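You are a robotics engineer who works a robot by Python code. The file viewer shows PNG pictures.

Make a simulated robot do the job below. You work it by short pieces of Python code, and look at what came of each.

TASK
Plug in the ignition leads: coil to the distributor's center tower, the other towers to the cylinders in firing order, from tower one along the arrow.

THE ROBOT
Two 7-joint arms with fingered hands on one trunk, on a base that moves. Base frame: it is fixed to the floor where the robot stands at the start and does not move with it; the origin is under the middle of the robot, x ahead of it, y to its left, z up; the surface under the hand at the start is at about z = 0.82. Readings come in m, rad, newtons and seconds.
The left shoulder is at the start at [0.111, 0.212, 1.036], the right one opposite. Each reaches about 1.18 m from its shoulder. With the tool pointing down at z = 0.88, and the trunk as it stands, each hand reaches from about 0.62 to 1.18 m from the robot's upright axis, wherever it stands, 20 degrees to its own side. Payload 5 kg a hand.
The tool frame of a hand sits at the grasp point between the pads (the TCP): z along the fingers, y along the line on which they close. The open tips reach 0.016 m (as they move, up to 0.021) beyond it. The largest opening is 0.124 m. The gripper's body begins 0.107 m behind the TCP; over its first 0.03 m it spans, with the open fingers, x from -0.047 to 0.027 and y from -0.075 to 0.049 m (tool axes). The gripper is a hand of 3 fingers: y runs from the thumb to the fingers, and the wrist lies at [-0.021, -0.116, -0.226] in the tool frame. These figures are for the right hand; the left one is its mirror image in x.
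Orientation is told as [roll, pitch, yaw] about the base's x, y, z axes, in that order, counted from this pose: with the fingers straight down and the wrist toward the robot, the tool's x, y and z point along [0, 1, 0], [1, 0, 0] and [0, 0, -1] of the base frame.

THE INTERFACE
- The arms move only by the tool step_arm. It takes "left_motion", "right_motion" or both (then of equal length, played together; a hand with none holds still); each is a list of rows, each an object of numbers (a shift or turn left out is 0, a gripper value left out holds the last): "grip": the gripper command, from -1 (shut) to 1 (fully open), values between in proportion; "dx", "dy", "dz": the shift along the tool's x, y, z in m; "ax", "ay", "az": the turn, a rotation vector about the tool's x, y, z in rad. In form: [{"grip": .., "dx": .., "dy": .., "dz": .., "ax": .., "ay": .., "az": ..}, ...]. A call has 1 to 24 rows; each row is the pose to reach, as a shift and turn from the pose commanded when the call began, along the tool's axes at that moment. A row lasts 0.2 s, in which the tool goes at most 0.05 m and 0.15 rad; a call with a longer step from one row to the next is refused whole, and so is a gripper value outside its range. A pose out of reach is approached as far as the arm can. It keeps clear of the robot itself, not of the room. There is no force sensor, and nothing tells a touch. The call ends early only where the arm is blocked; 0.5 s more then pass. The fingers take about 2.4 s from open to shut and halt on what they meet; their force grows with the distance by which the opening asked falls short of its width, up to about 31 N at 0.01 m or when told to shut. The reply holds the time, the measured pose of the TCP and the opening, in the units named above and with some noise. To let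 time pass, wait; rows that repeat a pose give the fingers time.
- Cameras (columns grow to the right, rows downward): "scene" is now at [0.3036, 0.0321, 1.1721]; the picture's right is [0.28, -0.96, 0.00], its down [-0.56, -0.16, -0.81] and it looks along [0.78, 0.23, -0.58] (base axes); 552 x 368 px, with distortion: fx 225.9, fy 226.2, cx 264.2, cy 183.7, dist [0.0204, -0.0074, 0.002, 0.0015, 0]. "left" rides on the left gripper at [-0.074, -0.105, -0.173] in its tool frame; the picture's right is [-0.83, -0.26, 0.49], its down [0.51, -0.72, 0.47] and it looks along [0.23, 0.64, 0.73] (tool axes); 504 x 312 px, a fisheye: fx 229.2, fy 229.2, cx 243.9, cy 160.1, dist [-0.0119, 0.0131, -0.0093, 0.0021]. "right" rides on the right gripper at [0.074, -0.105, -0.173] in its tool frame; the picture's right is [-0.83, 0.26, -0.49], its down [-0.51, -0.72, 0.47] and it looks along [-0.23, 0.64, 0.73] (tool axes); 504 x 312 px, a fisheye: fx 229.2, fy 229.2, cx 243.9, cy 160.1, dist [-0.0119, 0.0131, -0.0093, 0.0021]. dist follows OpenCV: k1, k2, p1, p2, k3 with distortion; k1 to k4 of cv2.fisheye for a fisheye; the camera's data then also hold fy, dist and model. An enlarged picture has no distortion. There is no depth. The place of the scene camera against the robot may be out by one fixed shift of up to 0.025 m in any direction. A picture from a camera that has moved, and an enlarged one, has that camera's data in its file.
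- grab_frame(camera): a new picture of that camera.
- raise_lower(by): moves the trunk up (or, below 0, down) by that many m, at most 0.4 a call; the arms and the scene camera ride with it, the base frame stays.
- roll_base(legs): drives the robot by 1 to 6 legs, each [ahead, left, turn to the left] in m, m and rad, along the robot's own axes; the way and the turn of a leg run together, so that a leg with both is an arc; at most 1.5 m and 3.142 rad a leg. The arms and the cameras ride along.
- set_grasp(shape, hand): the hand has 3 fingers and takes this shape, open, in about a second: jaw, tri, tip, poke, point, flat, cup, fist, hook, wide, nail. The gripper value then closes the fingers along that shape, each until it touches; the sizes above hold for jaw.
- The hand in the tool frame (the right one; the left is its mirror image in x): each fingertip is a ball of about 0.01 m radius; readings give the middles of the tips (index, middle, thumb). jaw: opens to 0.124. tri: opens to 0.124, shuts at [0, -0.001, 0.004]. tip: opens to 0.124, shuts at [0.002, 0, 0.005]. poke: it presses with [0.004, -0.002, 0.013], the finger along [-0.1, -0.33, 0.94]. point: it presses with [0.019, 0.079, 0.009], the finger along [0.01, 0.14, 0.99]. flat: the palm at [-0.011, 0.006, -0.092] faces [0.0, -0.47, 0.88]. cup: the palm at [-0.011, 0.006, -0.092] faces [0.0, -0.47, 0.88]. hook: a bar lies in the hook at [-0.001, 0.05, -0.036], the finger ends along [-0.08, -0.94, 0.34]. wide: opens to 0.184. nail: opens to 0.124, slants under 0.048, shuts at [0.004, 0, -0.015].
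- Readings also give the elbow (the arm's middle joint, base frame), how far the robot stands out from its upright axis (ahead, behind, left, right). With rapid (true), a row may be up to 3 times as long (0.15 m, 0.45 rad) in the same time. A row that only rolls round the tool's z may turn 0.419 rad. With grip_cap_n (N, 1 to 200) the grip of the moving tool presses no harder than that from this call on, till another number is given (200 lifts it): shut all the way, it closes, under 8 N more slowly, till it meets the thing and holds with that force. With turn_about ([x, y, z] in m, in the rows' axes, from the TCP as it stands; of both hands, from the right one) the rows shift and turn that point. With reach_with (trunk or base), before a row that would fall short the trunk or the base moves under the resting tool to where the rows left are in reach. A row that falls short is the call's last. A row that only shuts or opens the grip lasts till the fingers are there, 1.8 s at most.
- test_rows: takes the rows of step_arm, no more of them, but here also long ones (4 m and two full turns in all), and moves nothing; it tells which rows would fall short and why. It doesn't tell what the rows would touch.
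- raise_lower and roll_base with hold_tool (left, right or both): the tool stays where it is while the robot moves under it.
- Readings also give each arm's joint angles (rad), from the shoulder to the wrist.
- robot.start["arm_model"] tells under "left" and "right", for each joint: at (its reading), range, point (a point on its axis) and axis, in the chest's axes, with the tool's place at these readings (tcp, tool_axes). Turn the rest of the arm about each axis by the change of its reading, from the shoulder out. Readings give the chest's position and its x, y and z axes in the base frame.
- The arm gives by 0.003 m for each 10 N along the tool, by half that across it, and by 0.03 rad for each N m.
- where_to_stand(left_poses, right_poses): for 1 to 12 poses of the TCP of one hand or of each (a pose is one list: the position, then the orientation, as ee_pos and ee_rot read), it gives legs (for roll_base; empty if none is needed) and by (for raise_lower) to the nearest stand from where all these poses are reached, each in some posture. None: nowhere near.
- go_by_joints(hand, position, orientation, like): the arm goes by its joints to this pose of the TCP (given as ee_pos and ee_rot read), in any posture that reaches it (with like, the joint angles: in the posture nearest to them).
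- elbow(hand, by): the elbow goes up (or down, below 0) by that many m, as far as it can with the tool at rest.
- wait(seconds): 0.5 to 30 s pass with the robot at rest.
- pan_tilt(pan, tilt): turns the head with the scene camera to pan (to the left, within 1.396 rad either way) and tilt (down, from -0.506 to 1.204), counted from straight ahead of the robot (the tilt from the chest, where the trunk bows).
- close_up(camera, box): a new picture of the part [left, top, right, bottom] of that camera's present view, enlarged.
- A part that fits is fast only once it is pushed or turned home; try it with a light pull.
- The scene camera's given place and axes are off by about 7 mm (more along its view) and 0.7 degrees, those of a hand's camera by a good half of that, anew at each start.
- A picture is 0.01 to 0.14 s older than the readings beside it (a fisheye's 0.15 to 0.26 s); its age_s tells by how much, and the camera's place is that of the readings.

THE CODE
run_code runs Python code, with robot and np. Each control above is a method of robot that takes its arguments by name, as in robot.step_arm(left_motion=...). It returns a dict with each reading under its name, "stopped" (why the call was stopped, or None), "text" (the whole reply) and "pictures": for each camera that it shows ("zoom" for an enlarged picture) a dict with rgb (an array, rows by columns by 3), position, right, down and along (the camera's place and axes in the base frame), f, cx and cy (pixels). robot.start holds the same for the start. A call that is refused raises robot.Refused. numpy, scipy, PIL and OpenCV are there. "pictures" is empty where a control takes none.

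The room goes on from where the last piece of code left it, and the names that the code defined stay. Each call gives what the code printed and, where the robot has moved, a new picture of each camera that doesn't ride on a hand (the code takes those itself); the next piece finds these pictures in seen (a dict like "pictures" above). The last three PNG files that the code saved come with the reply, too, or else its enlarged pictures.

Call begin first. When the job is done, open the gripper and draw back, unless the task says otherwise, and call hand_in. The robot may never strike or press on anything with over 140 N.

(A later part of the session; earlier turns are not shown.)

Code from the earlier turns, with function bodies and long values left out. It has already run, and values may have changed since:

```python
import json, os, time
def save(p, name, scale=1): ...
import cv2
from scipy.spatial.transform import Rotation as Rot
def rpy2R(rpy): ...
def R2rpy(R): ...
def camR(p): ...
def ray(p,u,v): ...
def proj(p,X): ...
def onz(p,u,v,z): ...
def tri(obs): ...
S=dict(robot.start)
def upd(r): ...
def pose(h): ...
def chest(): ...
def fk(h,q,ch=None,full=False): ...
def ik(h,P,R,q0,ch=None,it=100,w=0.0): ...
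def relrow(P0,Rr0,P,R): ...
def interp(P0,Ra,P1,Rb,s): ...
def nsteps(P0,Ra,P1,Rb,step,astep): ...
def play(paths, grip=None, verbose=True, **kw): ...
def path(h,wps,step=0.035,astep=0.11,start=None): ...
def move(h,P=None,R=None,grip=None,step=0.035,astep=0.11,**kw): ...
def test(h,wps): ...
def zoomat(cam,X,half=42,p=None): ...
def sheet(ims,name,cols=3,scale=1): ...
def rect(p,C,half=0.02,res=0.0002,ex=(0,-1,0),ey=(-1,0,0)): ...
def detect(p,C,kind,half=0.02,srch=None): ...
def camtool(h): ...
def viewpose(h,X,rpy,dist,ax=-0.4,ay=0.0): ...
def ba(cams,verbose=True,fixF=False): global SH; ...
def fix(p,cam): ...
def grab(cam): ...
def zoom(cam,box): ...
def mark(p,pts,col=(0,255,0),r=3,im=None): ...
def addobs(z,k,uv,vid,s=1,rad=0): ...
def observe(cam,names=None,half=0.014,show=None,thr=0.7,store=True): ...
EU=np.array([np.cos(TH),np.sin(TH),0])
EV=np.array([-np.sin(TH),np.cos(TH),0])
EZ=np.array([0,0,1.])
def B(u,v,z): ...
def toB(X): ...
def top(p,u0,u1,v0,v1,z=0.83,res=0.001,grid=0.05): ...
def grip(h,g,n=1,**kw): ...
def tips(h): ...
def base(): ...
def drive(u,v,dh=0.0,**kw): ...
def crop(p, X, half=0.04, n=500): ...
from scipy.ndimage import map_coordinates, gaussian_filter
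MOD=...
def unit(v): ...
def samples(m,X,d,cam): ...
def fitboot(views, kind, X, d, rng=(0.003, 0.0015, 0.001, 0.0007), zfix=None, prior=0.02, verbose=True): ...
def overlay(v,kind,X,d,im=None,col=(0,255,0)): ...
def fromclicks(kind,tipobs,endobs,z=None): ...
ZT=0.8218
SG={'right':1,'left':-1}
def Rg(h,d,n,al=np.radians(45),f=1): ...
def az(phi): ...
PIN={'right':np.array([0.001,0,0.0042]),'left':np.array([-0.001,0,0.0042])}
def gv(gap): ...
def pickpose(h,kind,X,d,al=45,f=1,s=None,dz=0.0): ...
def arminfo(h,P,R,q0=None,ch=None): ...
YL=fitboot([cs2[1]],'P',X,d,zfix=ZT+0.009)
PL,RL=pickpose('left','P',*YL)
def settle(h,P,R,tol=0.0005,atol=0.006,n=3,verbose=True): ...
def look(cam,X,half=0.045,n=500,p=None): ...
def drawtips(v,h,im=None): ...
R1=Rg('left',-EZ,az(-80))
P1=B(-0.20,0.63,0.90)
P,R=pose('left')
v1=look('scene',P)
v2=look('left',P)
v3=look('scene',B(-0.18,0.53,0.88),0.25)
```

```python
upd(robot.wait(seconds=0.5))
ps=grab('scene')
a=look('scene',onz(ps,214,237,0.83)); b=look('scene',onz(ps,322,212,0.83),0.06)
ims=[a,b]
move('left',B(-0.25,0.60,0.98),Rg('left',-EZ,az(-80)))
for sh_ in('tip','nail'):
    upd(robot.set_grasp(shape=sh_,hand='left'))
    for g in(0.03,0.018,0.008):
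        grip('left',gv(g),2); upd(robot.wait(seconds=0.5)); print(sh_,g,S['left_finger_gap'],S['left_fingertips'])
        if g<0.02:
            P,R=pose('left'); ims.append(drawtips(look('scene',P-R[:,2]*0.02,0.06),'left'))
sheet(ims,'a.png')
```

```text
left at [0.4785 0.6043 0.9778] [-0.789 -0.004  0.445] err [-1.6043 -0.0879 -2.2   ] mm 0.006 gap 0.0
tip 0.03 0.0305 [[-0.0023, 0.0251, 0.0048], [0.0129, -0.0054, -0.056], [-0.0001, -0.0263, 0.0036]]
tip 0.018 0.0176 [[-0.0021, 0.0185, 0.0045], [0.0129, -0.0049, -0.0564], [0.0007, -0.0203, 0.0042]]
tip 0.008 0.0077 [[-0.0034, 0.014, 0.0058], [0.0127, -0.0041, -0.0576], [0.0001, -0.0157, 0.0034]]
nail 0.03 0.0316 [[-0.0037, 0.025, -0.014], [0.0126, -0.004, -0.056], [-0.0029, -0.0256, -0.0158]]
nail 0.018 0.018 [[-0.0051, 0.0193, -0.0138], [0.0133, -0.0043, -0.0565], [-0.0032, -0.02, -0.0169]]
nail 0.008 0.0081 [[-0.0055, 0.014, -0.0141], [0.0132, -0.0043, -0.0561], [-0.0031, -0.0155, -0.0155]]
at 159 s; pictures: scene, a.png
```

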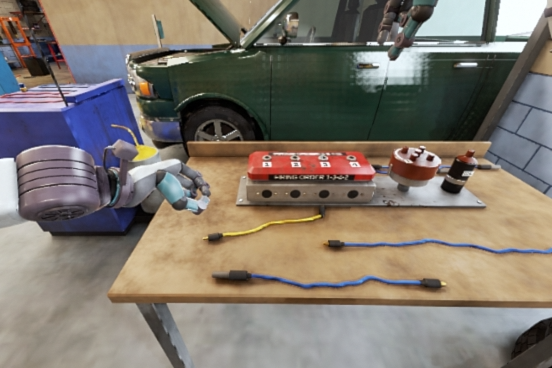

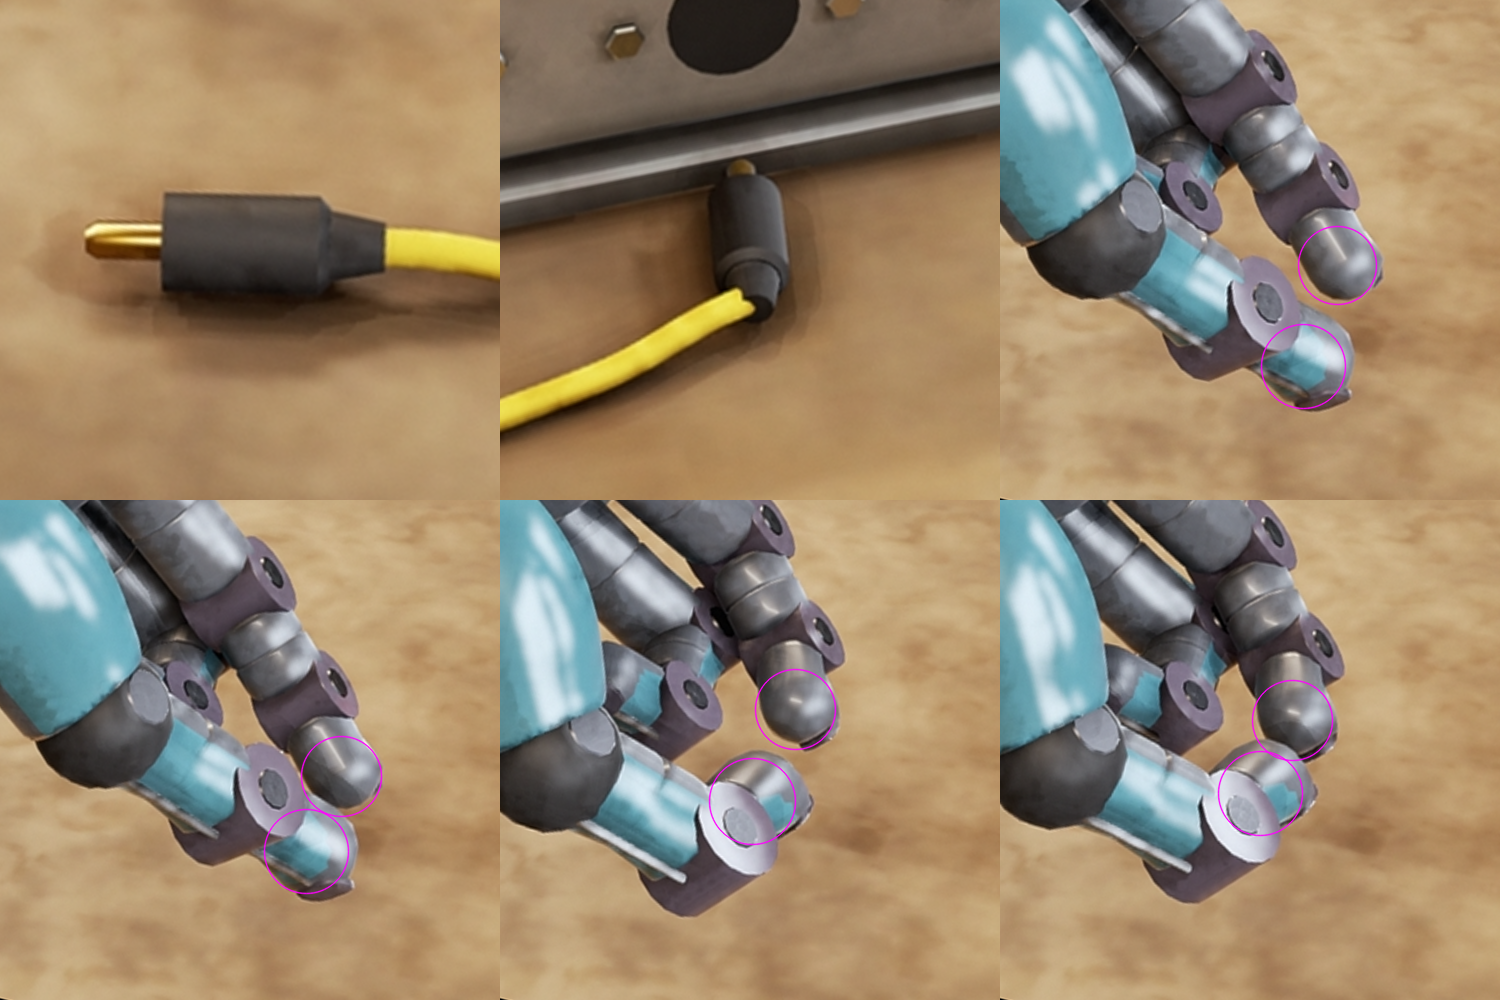

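```python
upd(robot.set_grasp(shape='tip',hand='left')); grip('left',gv(0.036))
X,d=fromclicks('P',[(a,85,241)],[(a,385,248)],z=ZT+0.009)
YL=fitboot([a],'P',X,d,zfix=ZT+0.009); print(toB(YL[0]),YL[1]@EU,YL[1]@EV)
PL,RL=pickpose('left','P',*YL,dz=-0.001)
play({'left':path('left',[(PL+[0,0,0.12],RL),(PL+[0,0,0.025],RL)])}); settle('left',PL+[0,0,0.025],RL)
move('left',PL,RL,step=0.008); settle('left',PL,RL,n=2); print(tips('left'))
upd(robot.wait(seconds=0.5))
ims=[]
def snap(h,cams=('scene',),half=0.04,n=380):
    P,R=pose(h); return [look(c,P+R@PIN[h],half,n) for c in cams]
s0=snap('left',('scene','left'))
r=grip('left',-1,3,grip_cap_n=8); print(S['left_finger_gap'],tips('left')); upd(robot.wait(seconds=0.5))
s1=snap('left',('scene','left'))
move('left',PL+[0,0,0.015],RL,step=0.006); upd(robot.wait(seconds=0.5)); print(S['left_finger_gap'],tips('left'))
s2=snap('left',('scene','left'))
upd(robot.wait(seconds=15)); print(S['left_finger_gap'],tips('left'))
s3=snap('left',('scene','left'))
sheet([s[0] for s in(s0,s1,s2,s3)]+[s[1] for s in(s0,s1,s2,s3)],'a.png',cols=4)
```

```text
fit n 63 inl 62 med 0.10 mm
[-0.2278  0.6279  0.8308] -0.29110028293600565 0.9566925444884126
left at [0.5068 0.6184 0.8629] [ 0.794 -0.002  0.564] err [ 2.8886 -3.3604  2.623 ] mm 0.009 gap 0.0373
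left settled err [-0.8949  0.1831 -0.277 ] 0.007 gap 0.0373 elbow [-0.38  0.8   1.28]
left at [0.5046 0.6222 0.8357] [0.784 0.    0.563] err [0.6886 0.4396 0.423 ] mm 0.001 gap 0.0373
left settled err [ 0.0694 -0.0817  0.123 ] 0.001 gap 0.0373 elbow [-0.38  0.79  1.26]
[[-0.0019  0.0275  0.0057]
 [ 0.0126 -0.0035 -0.0566]
 [-0.0002 -0.0292  0.004 ]]
0.0125 [[-0.0017  0.0167  0.0047]
 [ 0.0131 -0.0037 -0.0676]
 [-0.0002 -0.0169  0.003 ]]
left at [0.5051 0.6214 0.8497] [0.783 0.    0.564] err [ 1.1886 -0.3604 -0.577 ] mm 0.002 gap 0.0128
0.0128 [[-0.0024  0.0172  0.0054]
 [ 0.0129 -0.0039 -0.0671]
 [ 0.0002 -0.0176  0.0023]]
0.0122 [[-0.0033  0.0171  0.0055]
 [ 0.0125 -0.0044 -0.0665]
 [ 0.0002 -0.0176  0.0023]]
at 190 s; pictures: scene, a.png
```

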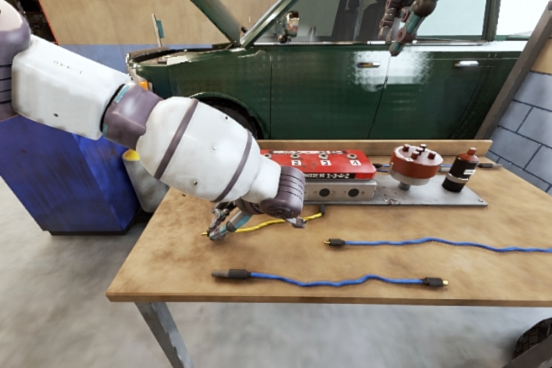

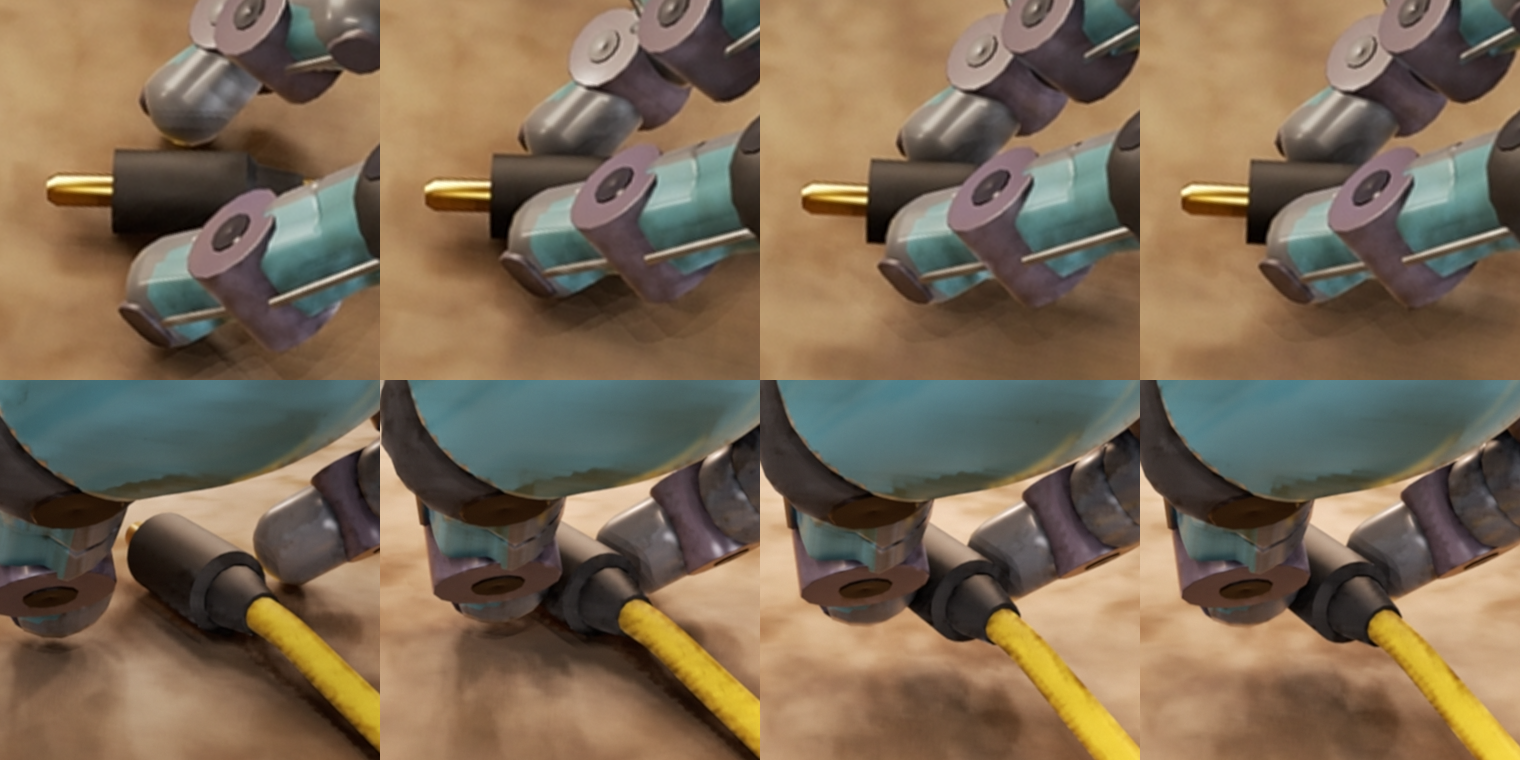

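```python
def totool(v,P,R):
    q=dict(v); q['position']=R.T@(v['position']-P)
    for k in('right','down','along'): q[k]=R.T@v[k]
    return q
def describe(h,X,d,al=45,f=1):
    a=np.radians(al); d0=np.array([-f*SG[h]*np.cos(a),0,np.sin(a)]); n0=np.array([f*SG[h]*np.sin(a),0,np.cos(a)])
    t=tips(h); c=(t[0]+t[2])/2; s=(X-c)@d; G=X-d*s-c
    print('in hand: face %.1f mm past tips; axis out %.1f, y %.1f mm; tilt n %.1f deg, y %.1f deg'%(s*1000,G@n0*1000,G[1]*1000,np.degrees(np.arcsin(d@n0)),np.degrees(np.arcsin(d[1]))))
P,R=pose('left'); Xt=R.T@(YL[0]+[0,0,0.014]-P); dt=R.T@YL[1]
upd(robot.wait(seconds=20)); s4=snap('left',('scene','left'))
ims=[]
for s in(s2,s3,s4):
    vs=[totool(v,P,R) for v in s]; Xt,dt=fitboot(vs,'P',Xt,dt); describe('left',Xt,dt); print(Xt*1000,dt); ims+=[overlay(v,'P',Xt,dt) for v in vs]
sheet(ims[0::2]+ims[1::2],'a.png'); print(S['left_finger_gap'],tips('left'))
```

```text
fit n 102 inl 89 med 0.12 mm
in hand: face 17.2 mm past tips; axis out 1.5, y -1.9 mm; tilt n 0.7 deg, y 1.7 deg
[ 9.4439 -1.593  17.3366] [0.6977 0.0295 0.7158]
fit n 108 inl 95 med 0.12 mm
in hand: face 17.3 mm past tips; axis out 2.0, y -1.9 mm; tilt n 0.2 deg, y 1.4 deg
[ 9.2263 -1.71   17.5864] [0.7042 0.0245 0.7096]
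fit n 108 inl 98 med 0.13 mm
in hand: face 17.3 mm past tips; axis out 2.1, y -1.8 mm; tilt n 0.1 deg, y 1.3 deg
[ 9.21   -1.6732 17.6431] [0.7054 0.0235 0.7084]
0.0122 [[-0.0033  0.0171  0.0055]
 [ 0.0125 -0.0044 -0.0665]
 [ 0.0002 -0.0176  0.0023]]
at 210 s; pictures: scene, a.png
```

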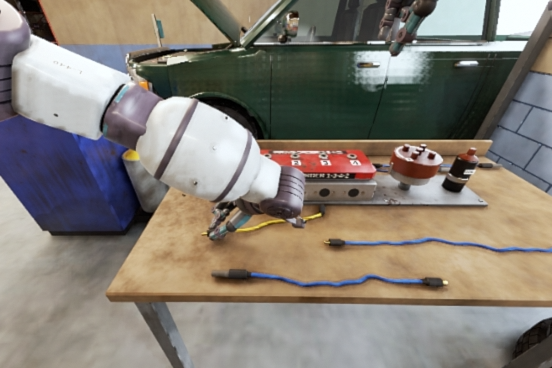

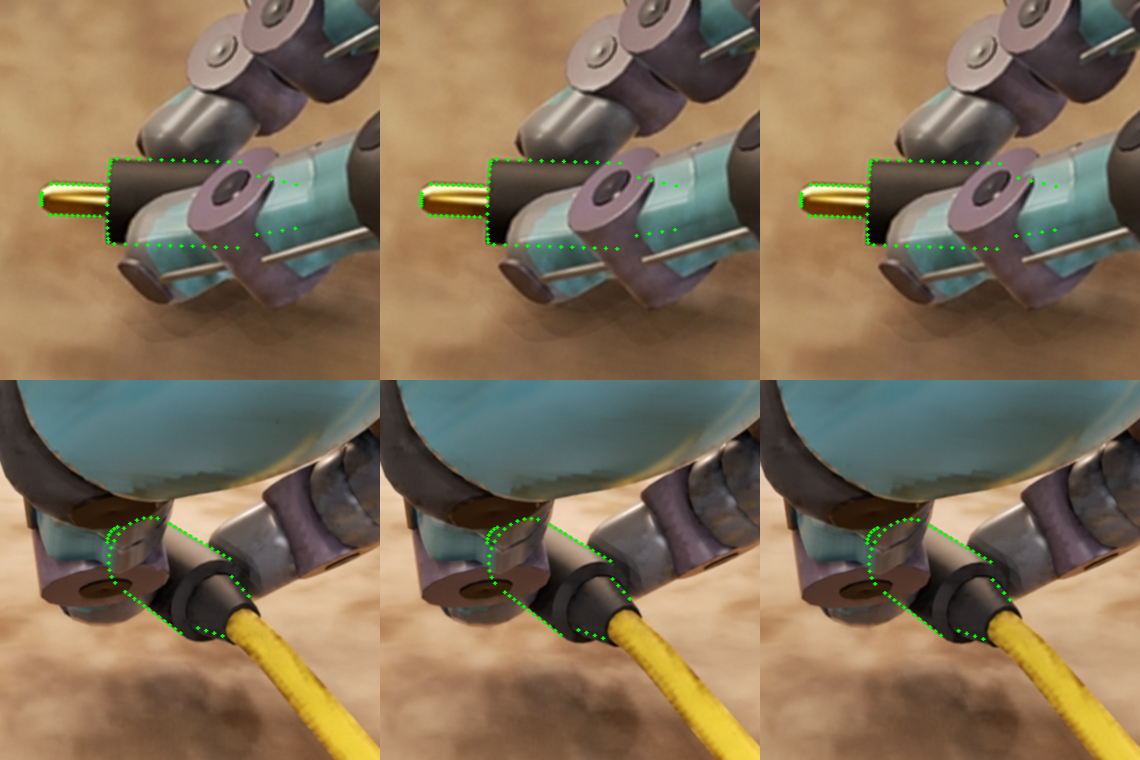

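```python
HB={'left':(Xt,dt)}
P,R=pose('left')
move('left',B(-0.245,0.70,0.86),R,step=0.015)
R1=Rg('left',-EZ,az(-80)); P1=B(-0.235,0.665,0.885)
move('left',P1,R1,step=0.02,astep=0.08)
upd(robot.wait(seconds=0.7))
def inhand(h,kind,cams=None,half=0.04,n=400,rng=(0.003,0.0015,0.001,0.0007),extra=(),show='a.png',al=45,f=1):
    P,R=pose(h); Xt,dt=HB[h]; C=P+R@(Xt+dt*(-0.005 if kind=='P' else 0.0))
    vs=[totool(look(c,C,half if kind=='P' else half*1.4,n),P,R) for c in (cams or('scene',h))]+list(extra)
    Xt,dt=fitboot(vs,kind,Xt,dt,rng=rng); HB[h]=(Xt,dt); describe(h,Xt,dt,al,f)
    ims=[overlay(v,kind,Xt,dt) for v in vs]
    if show: sheet(ims,show,cols=4)
    return vs,ims
vs,ims=inhand('left','P',show=None)
v3=look('scene',B(-0.18,0.53,0.85),0.25,400)
sheet(ims+[v3],'a.png'); print(S['left_finger_gap'])
```

```text
left at [0.4558 0.7028 0.8598] [ 0.783 -0.001  0.562] err [-2.645   0.6579 -0.2   ] mm 0.002 gap 0.0122
left at [0.4771 0.6711 0.8864] [-0.78  -0.002  0.444] err [-0.2563  0.0604  1.4   ] mm 0.006 gap 0.0001
fit n 42 inl 28 med 0.18 mm
in hand: face 17.9 mm past tips; axis out 1.8, y -1.5 mm; tilt n -3.9 deg, y -2.0 deg
0.0001
at 217 s; pictures: scene, a.png
```

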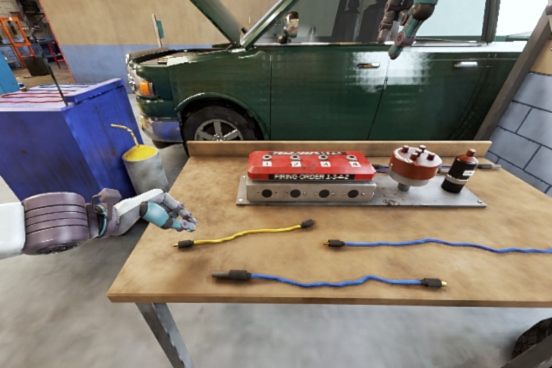

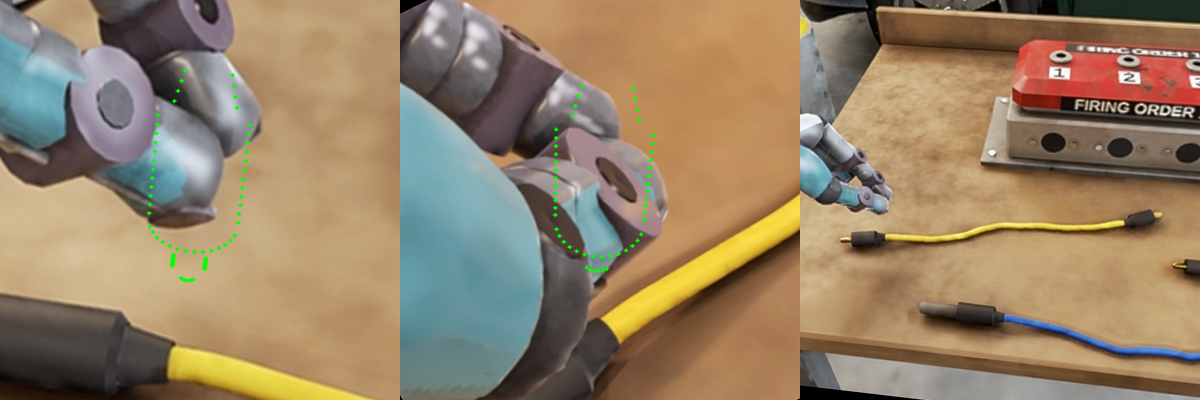

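```python
def findboot(kind,tip_uv,end_uv,p,z=None,show=None):
    z=z or ZT+MOD[kind]['r']
    X,d=fromclicks(kind,[(p,*tip_uv)],[(p,*end_uv)],z=z)
    v=look('scene',X-d*0.012,0.045 if kind=='P' else 0.065)
    X,d=fitboot([v],kind,X,d,zfix=z,rng=(0.005,0.003,0.0015,0.001,0.0007)); print('boot',toB(X),'az %.1f'%np.degrees(np.arctan2(d@EV,d@EU)))
    if show is not None: show.append(overlay(v,kind,X,d))
    return X,d
grip('left',gv(0.036))
move('left',B(-0.235,0.70,0.97),R1)
show=[]
YL=findboot('P',(41,241),(86,238),v3,show=show)
PL,RL=pickpose('left','P',*YL,dz=-0.001)
play({'left':path('left',[(PL+[0,0,0.12],RL),(PL+[0,0,0.025],RL)])}); settle('left',PL+[0,0,0.025],RL)
move('left',PL,RL,step=0.008); settle('left',PL,RL,n=2)
r=grip('left',-1,3,grip_cap_n=12); print(S['left_finger_gap'],tips('left'))
move('left',PL+[0,0,0.03]-0.01*EV,RL,step=0.008); upd(robot.wait(seconds=0.5))
HB['left']=(RL.T@(YL[0]-PL),RL.T@YL[1])
allims=[]
P0_,_=pose('left')
for k in range(4):
    if k:
        Rk=Rot.from_rotvec(unit(np.cross(YL[1],-EZ))*np.radians(12*k)).as_matrix()@RL
        move('left',P0_+[0,0,0.003*k]-0.005*k*EV,Rk,astep=0.06); upd(robot.wait(seconds=0.4))
    vs,ims=inhand('left','P',show=None,n=380); allims.append(ims); print(S['time'],S['left_finger_gap'],tips('left')[[0,2]].ravel())
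sheet([i[0] for i in allims]+[i[1] for i in allims],'a.png',cols=4)
```

```text
left at [0.4689 0.7052 0.9709] [-0.789  0.     0.446] err [0.812  0.4099 0.9   ] mm 0.005 gap 0.0316
fit n 63 inl 62 med 0.10 mm
boot [-0.2528  0.6993  0.8308] az 102.9
left at [0.4605 0.6836 0.8618] [0.787 0.001 0.491] err [0.7276 0.2966 1.523 ] mm 0.003 gap 0.0316
left settled err [-0.4904  0.7534 -0.877 ] 0.010 gap 0.0316 elbow [-0.41  0.88  1.27]
left at [0.4598 0.6821 0.8345] [ 0.787 -0.004  0.491] err [ 0.0276 -1.2034 -0.777 ] mm 0.005 gap 0.0318
left settled err [ 0.8161  0.602  -0.077 ] 0.005 gap 0.0338 elbow [-0.41  0.87  1.26]
0.0082 [[-0.0028  0.0136  0.0054]
 [ 0.0118 -0.0048 -0.0672]
 [-0.0004 -0.0185  0.0032]]
left at [0.4622 0.6742 0.8655] [0.787 0.002 0.49 ] err [-0.2205  0.5396  0.223 ] mm 0.005 gap 0.0074
fit n 56 inl 44 med 0.21 mm
in hand: face 16.4 mm past tips; axis out -0.3, y 3.0 mm; tilt n -2.5 deg, y -3.3 deg
236.1 0.0074 [-0.0033  0.0144  0.0055 -0.0004 -0.0185  0.0032]
left at [0.4658 0.6682 0.868 ] [ 0.577 -0.003  0.494] err [ 0.976  -0.7785  0.6   ] mm 0.003 gap 0.0072
Traceback (most recent call last):
  File "code33", line 24, in <module>
    move('left',P0_+[0,0,0.003*k]-0.005*k*EV,Rk,astep=0.06); upd(robot.wait(seconds=0.4))
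                                                                 ~~~~~~~~~~^^^^^^^^^^^^^
Refused: 0.4 is not a number from 0.5 to 30
at 238 s; pictures: scene, 421_zoom.png, 433_zoom.png, 435_zoom.png
```

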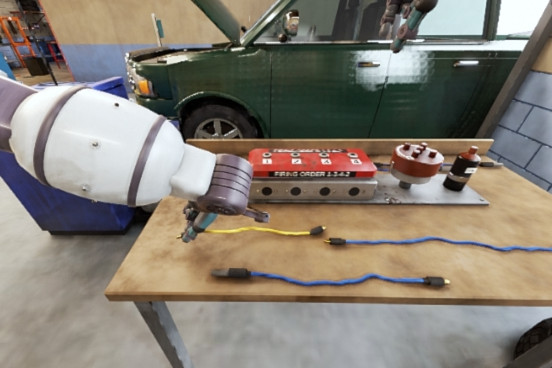

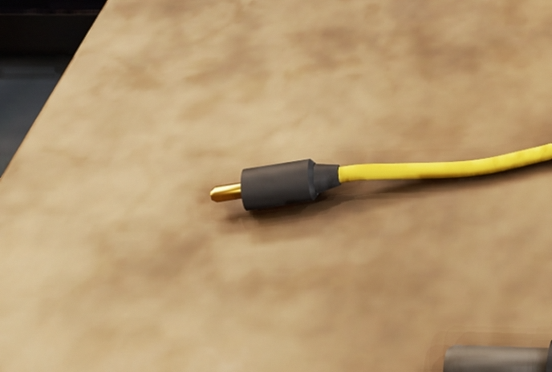

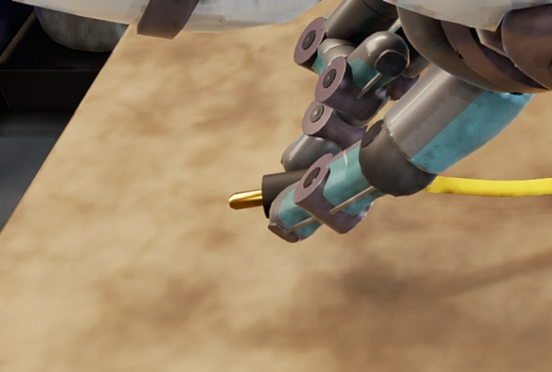

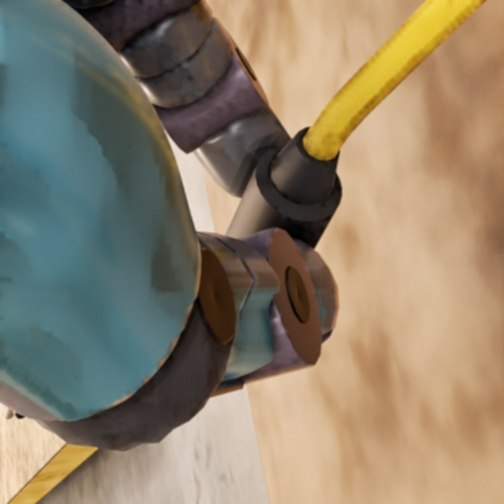

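```python
upd(robot.wait(seconds=0.5))
vs,ims=inhand('left','P',show=None,n=400,rng=(0.005,0.003,0.0015,0.001)); print(S['time'],S['left_finger_gap'],tips('left')[[0,2]].ravel())
v3=look('scene',B(-0.22,0.53,0.85),0.25,400)
sheet(allims[0]+[v3]+ims,'a.png',cols=3)
```

```text
fit n 59 inl 32 med 0.32 mm
in hand: face 17.1 mm past tips; axis out -0.7, y 3.4 mm; tilt n -2.5 deg, y -1.6 deg
242.4 0.0056 [-0.0033  0.0144  0.0055 -0.001  -0.0194  0.004 ]
at 242 s; pictures: scene, a.png
```

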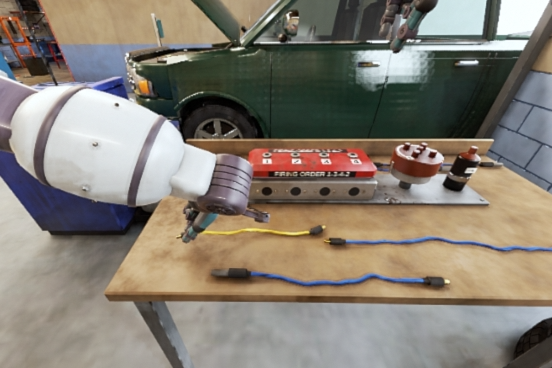

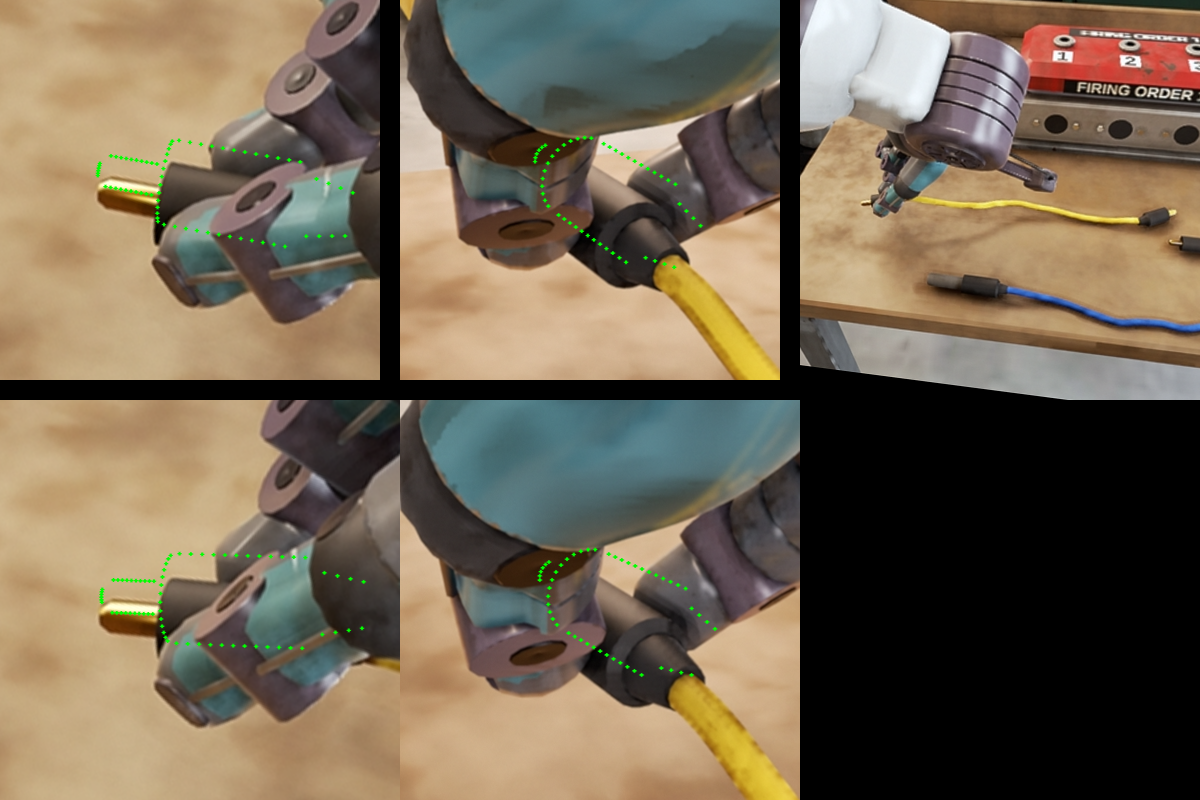

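```python
def score(views,kind,X,d):
    m=MOD[kind]; tot=0
    for v in views:
        if '_lab' not in v: v['_lab']=gaussian_filter(cv2.cvtColor(v['rgb'],cv2.COLOR_RGB2LAB).astype(np.float32),(1.0,1.0,0))
        pts,nr=samples(m,X,d,v['position']); a=proj(v,pts+nr*0.0004); b=proj(v,pts-nr*0.0004)
        ca=np.stack([map_coordinates(v['_lab'][...,c],[a[:,1],a[:,0]],order=1,mode='nearest') for c in range(3)],1)
        cb=np.stack([map_coordinates(v['_lab'][...,c],[b[:,1],b[:,0]],order=1,mode='nearest') for c in range(3)],1)
        tot+=np.minimum(np.linalg.norm((ca-cb)*[1,1.5,1.5],axis=1),35).mean()
    return tot/len(views)
def fitmulti(views,kind,X,d,spread=0.003,n=14,zfix=None):
    rs=np.random.RandomState(0); best=None
    for i in range(n):
        X0=X+(rs.randn(3)*spread*0.7 if i else 0); d0=unit(d+(rs.randn(3)*spread*18 if i else 0))
        try: Xa,da=fitboot(views,kind,X0,d0,rng=(0.003,0.002,0.0012,0.0007),zfix=zfix,verbose=False)
        except Exception as e: continue
        s=score(views,kind,Xa,da)
        if best is None or s>best[0]: best=(s,Xa,da)
    print('score %.1f'%best[0],end=' '); return best[1],best[2]
def inhand(h,kind,cams=None,half=0.04,n=380,extra=(),show='a.png',al=45,f=1,spread=0.003,nst=10):
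    P,R=pose(h); Xt,dt=HB[h]; C=P+R@(Xt+dt*(-0.005 if kind=='P' else 0.0))
    vs=[totool(look(c,C,half if kind=='P' else half*1.4,n),P,R) for c in (cams or('scene',h))]+list(extra)
    Xt,dt=fitmulti(vs,kind,Xt,dt,spread,nst); HB[h]=(Xt,dt); describe(h,Xt,dt,al,f)
    ims=[overlay(v,kind,Xt,dt) for v in vs]
    if show: sheet(ims,show,cols=4)
    return vs,ims
t0=time.time(); HB['left']=fitmulti(vs,'P',np.array([0.009,-0.003,0.0175]),np.array([0.7,0,0.7])); describe('left',*HB['left']); print(time.time()-t0)
allims=[[overlay(v,'P',*HB['left']) for v in vs]]
for k in range(2,5):
    Rk=Rot.from_rotvec(unit(np.cross(YL[1],-EZ))*np.radians(12*k)).as_matrix()@RL
    move('left',P0_+[0,0,0.003*k]-0.005*k*EV,Rk,astep=0.06); upd(robot.wait(seconds=0.5))
    vs,ims=inhand('left','P',show=None,n=400); allims.append(ims); print(S['time'],S['left_finger_gap'],tips('left')[[0,2]].ravel())
sheet([i[0] for i in allims]+[i[1] for i in allims],'a.png',cols=4)
```

```text
score 23.5 in hand: face 17.8 mm past tips; axis out 4.1, y -0.1 mm; tilt n -3.8 deg, y 1.8 deg
5.011358976364136
left at [0.4653 0.6661 0.8711] [0.367 0.005 0.495] err [-0.8481  1.943   0.7   ] mm 0.005 gap 0.0055
score 21.4 in hand: face 15.6 mm past tips; axis out 4.4, y -0.2 mm; tilt n -6.0 deg, y 6.4 deg
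244.5 0.0055 [-0.0026  0.0137  0.006  -0.001  -0.0194  0.004 ]
left at [0.4664 0.6589 0.8735] [0.159 0.003 0.493] err [-1.0721 -0.4355  0.1   ] mm 0.004 gap 0.0054
score 16.8 in hand: face 17.5 mm past tips; axis out 4.0, y 1.9 mm; tilt n -13.0 deg, y 0.0 deg
251.2 0.0057 [-0.0026  0.0137  0.006  -0.0011 -0.0174  0.004 ]
left at [0.469  0.6552 0.8771] [-0.053 -0.003  0.493] err [0.2038 0.686  0.7   ] mm 0.003 gap 0.0079
score 14.6 in hand: face 16.8 mm past tips; axis out -0.1, y -2.8 mm; tilt n -15.2 deg, y 8.4 deg
258.1 0.0083 [-0.0031  0.0145  0.006  -0.0013 -0.017   0.003 ]
at 259 s; pictures: scene, a.png
```

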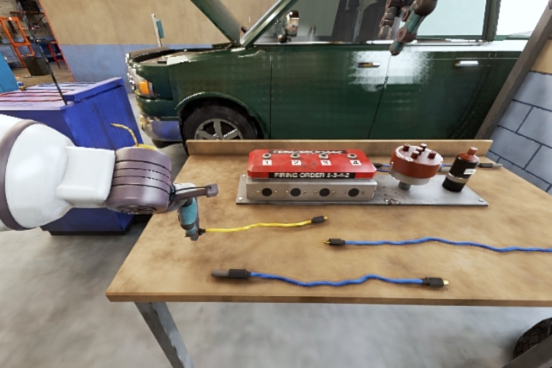

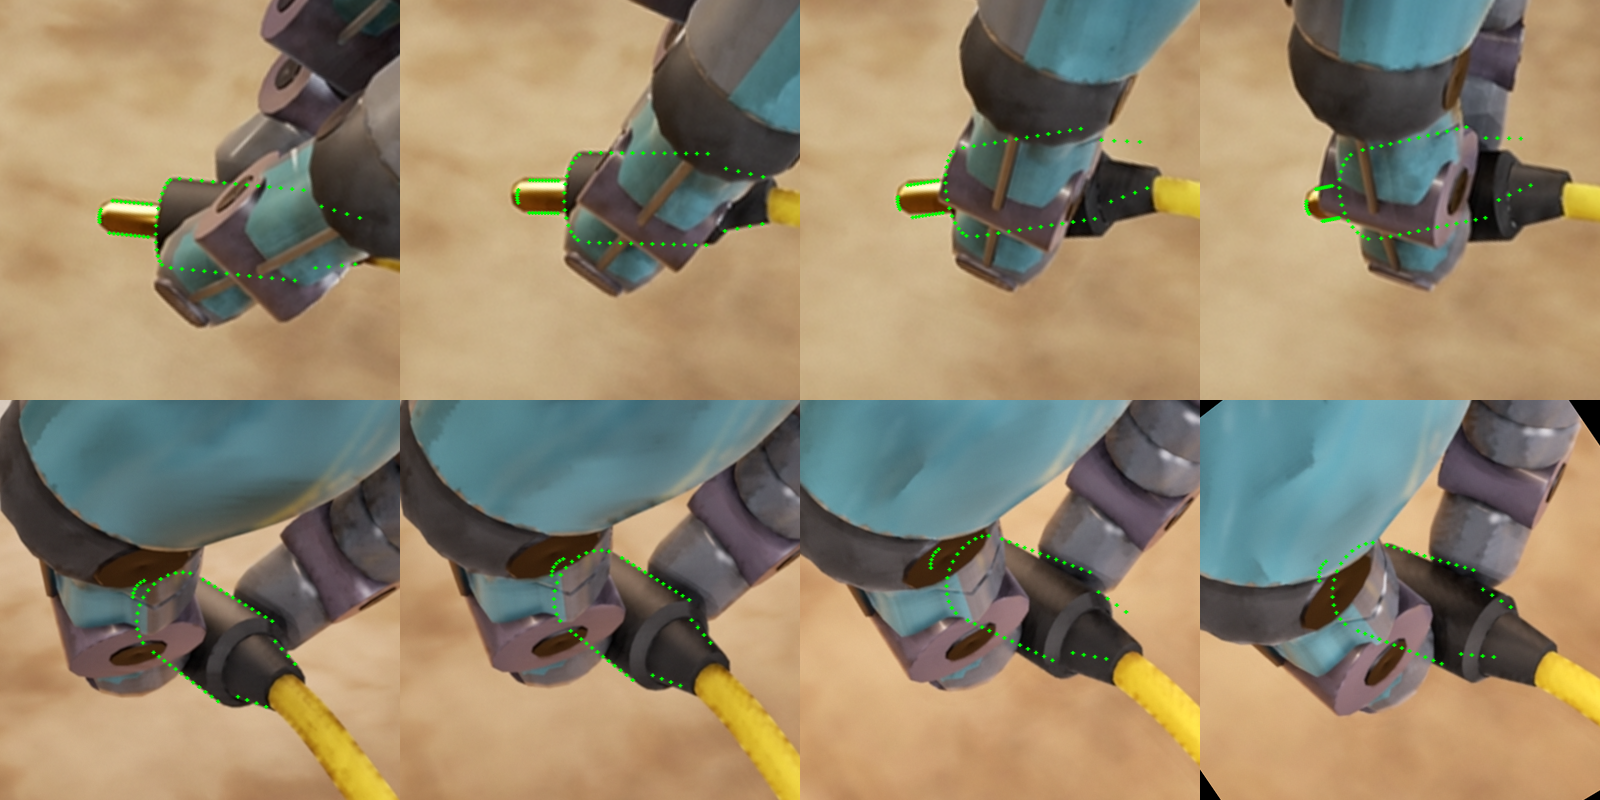

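```python
P,R=pose('left')
move('left',np.r_[P[:2],ZT+0.020],R,step=0.012)
grip('left',gv(0.04),2)
move('left',np.r_[P[:2],ZT+0.12]+0.08*EV,R)
upd(robot.set_grasp(shape='tri',hand='left')); grip('left',gv(0.018),2)
upd(robot.wait(seconds=0.5))
v3=look('scene',B(-0.22,0.53,0.85),0.25,600)
# side view of the hand, level, as it would be when plugging
Rh=Rg('left',-EZ,az(-90),0.0); Ph=B(-0.2,0.55,1.15)
print(test('left',[(Ph,Rh)]))
move('left',Ph,Rh); upd(robot.wait(seconds=0.5)); P,R=pose('left')
vh=look('scene',P-R[:,2]*0.1,0.16,600); print(tips('left'),S['left_finger_gap'],S['left_joint angles'],toB(S['left_elbow']))
sheet([v3,drawtips(vh,'left')],'a.png')
```

```text
left at [0.4696 0.6529 0.8401] [-0.055 -0.004  0.492] err [ 0.5 -2.  -1.7] mm 0.004 gap 0.0074
left at [0.4473 0.7303 0.942 ] [-0.056 -0.004  0.491] err [-0.6153 -1.7441  0.2   ] mm 0.005 gap 0.0398
every row is in reach
left fingertips at the last pose, as now bent (base frame): [[0.562, 0.572, 1.162], [0.562, 0.572, 1.138], [0.525, 0.564, 1.15]]
left at [0.5425 0.5731 1.1506] [-1.564 -0.003  0.271] err [0.9402 3.6867 0.6   ] mm 0.008 gap 0.0187
[[-0.0123  0.0185  0.0055]
 [ 0.0121  0.0181  0.0051]
 [ 0.0001 -0.0199  0.0031]] 0.0187 [1.967, 1.143, -1.417, 2.084, 1.325, -0.035, 1.747] [-0.6044  1.1102  1.122 ]
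at 274 s; pictures: scene, a.png
```

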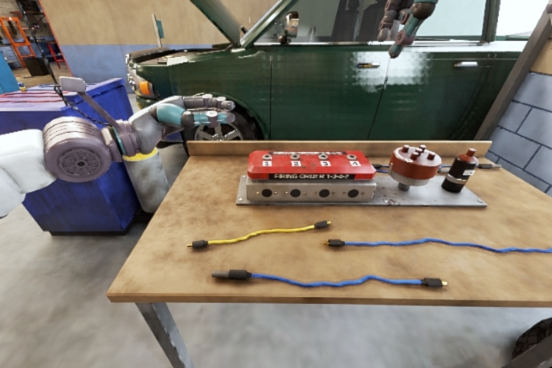

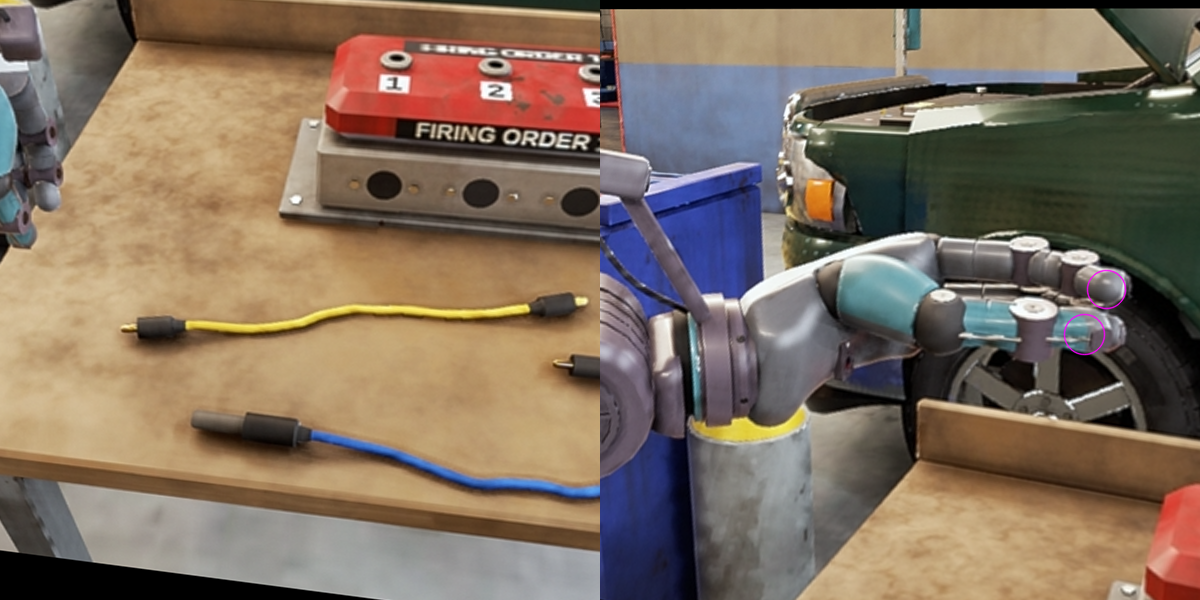

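```python
PIN={'right':np.array([0,0,0.0042]),'left':np.array([0,0,0.0042])}
show=[]
YL=findboot('P',(121,328),(186,325),v3,show=show)
YR=findboot('P',(588,301),(531,309),v3,show=show)
def pick(h,kind,X,d,s,cap=10,dz=0.0,gap=None,above=0.10,f=1,close=True):
    P,R=pickpose(h,kind,X,d,al=0,f=f,s=s,dz=dz); w=2*MOD[kind]['r']
    grip(h,gv(gap or w+0.016))
    r=play({h:path(h,[(P+[0,0,above],R),(P+[0,0,0.025],R)])}); settle(h,P+[0,0,0.025],R,n=1)
    if np.linalg.norm(pose(h)[0]-P-[0,0,0.025])>0.005: raise Exception('not there')
    move(h,P,R,step=0.008); settle(h,P,R,n=2)
    if close:
        grip(h,-1,3,grip_cap_n=cap); print('gap',S[h+'_finger_gap'],tips(h).ravel())
    Pm,Rm=pose(h); HB[h]=(Rm.T@(X-Pm),Rm.T@d)
    return P,R
PL,RL=pick('left','P',*YL,s=0.019,cap=10,dz=0.0005)
upd(robot.wait(seconds=0.5))
vs,ims=inhand('left','P',cams=('scene','left'),show=None,al=0,nst=4)
sheet(show+ims,'a.png',cols=4)
```

```text
fit n 65 inl 63 med 0.10 mm
boot [-0.2542  0.6616  0.8308] az 102.7
fit n 72 inl 63 med 0.08 mm
boot [-0.1722  0.2998  0.8308] az -70.2
left at [0.4701 0.6428 0.861 ] [-0.005  0.007  0.496] err [ 1.4433 -3.1164 -1.3   ] mm 0.011 gap 0.0342
left settled err [-0.2424  0.4643  1.    ] 0.006 gap 0.0342 elbow [-0.52  1.05  1.16]
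left at [0.4679 0.6455 0.8362] [ 0.002 -0.002  0.486] err [-0.7567 -0.4164 -1.1   ] mm 0.004 gap 0.0342
left settled err [ 1.8207  1.557  -1.1   ] 0.005 gap 0.0342 elbow [-0.52  1.05  1.15]
gap 0.0098 [-0.0124  0.0137  0.0057  0.0142  0.014   0.0052 -0.0003 -0.0178  0.003 ]
score 10.5 in hand: face 26.3 mm past tips; axis out 4.5, y 2.0 mm; tilt n -3.3 deg, y 1.9 deg
at 284 s; pictures: scene, a.png
```

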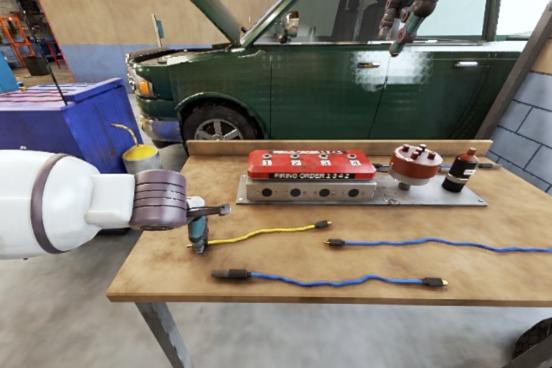

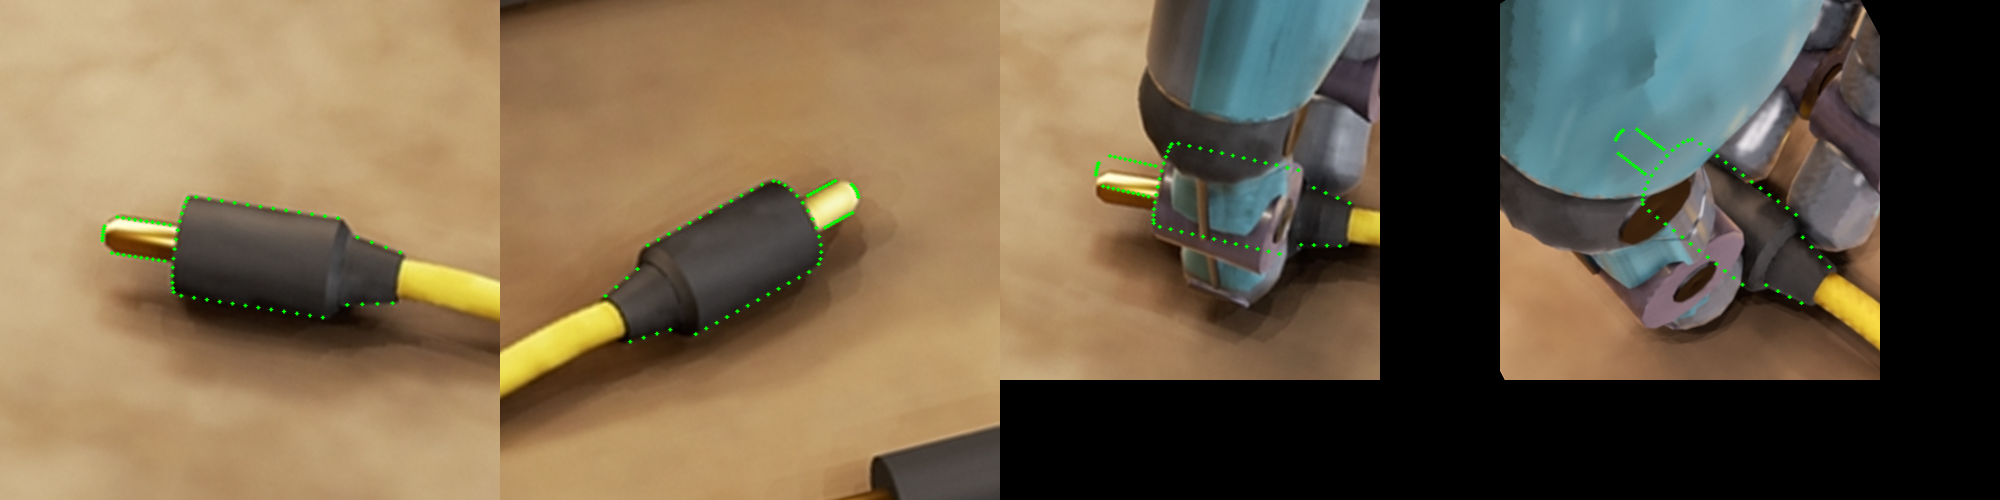

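```python
OWN={'left':[222,168,292,238],'right':[204,168,274,238]}
def own(h,n=400):
    z=zoom(h,OWN[h]); return z
def small(im,n): 
    im=im['rgb'] if isinstance(im,dict) else im
    return cv2.resize(im,(n,int(n*im.shape[0]/im.shape[1])),interpolation=cv2.INTER_AREA)
o_=[own('left')]; sc=[look('scene',pose('left')[0],0.05,380)]
move('left',PL+[0,0,0.03]-0.008*EV,RL,step=0.008); P0_,_=pose('left')
for k in range(0,4):
    if k:
        Rk=Rot.from_rotvec(unit(np.cross(YL[1],-EZ))*np.radians(30*k)).as_matrix()@RL
        move('left',P0_+[0,0,0.022*k]-0.018*k*EV,Rk,astep=0.08)
    upd(robot.wait(seconds=0.5))
    o_.append(own('left')); sc.append(look('scene',pose('left')[0],0.05,380)); print(S['time'],S['left_finger_gap'],tips('left').ravel())
sheet(sc+[small(i,380) for i in o_],'a.png',cols=5)
```

```text
left at [0.4693 0.6386 0.8655] [ 0.006 -0.004  0.484] err [-1.4751  0.398  -1.8   ] mm 0.009 gap 0.0095
285.4 0.0095 [-0.0124  0.0137  0.0057  0.0142  0.014   0.0052  0.0004 -0.0183  0.0039]
left at [0.4748 0.6223 0.8883] [-0.522  0.003  0.488] err [0.7334 1.0574 0.8   ] mm 0.004 gap 0.0095
287.9 0.0095 [-0.0131  0.0131  0.005   0.0142  0.014   0.0052  0.0004 -0.0183  0.0039]
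left at [0.4797 0.6022 0.9092] [-1.05  0.    0.49] err [ 0.8669 -1.6852 -0.3   ] mm 0.003 gap 0.01
290.6 0.0095 [-0.011   0.0072  0.0025  0.0137  0.0119  0.004  -0.0001 -0.0112  0.0021]
left at [0.4824 0.5876 0.9317] [-1.574  0.007  0.491] err [-1.1997  1.0723  0.2   ] mm 0.008 gap 0.0003
293.8 0.0003 [-0.0119  0.0051  0.0044  0.0127  0.0055  0.0037  0.0003 -0.0069  0.0022]
at 294 s; pictures: scene, a.png
```

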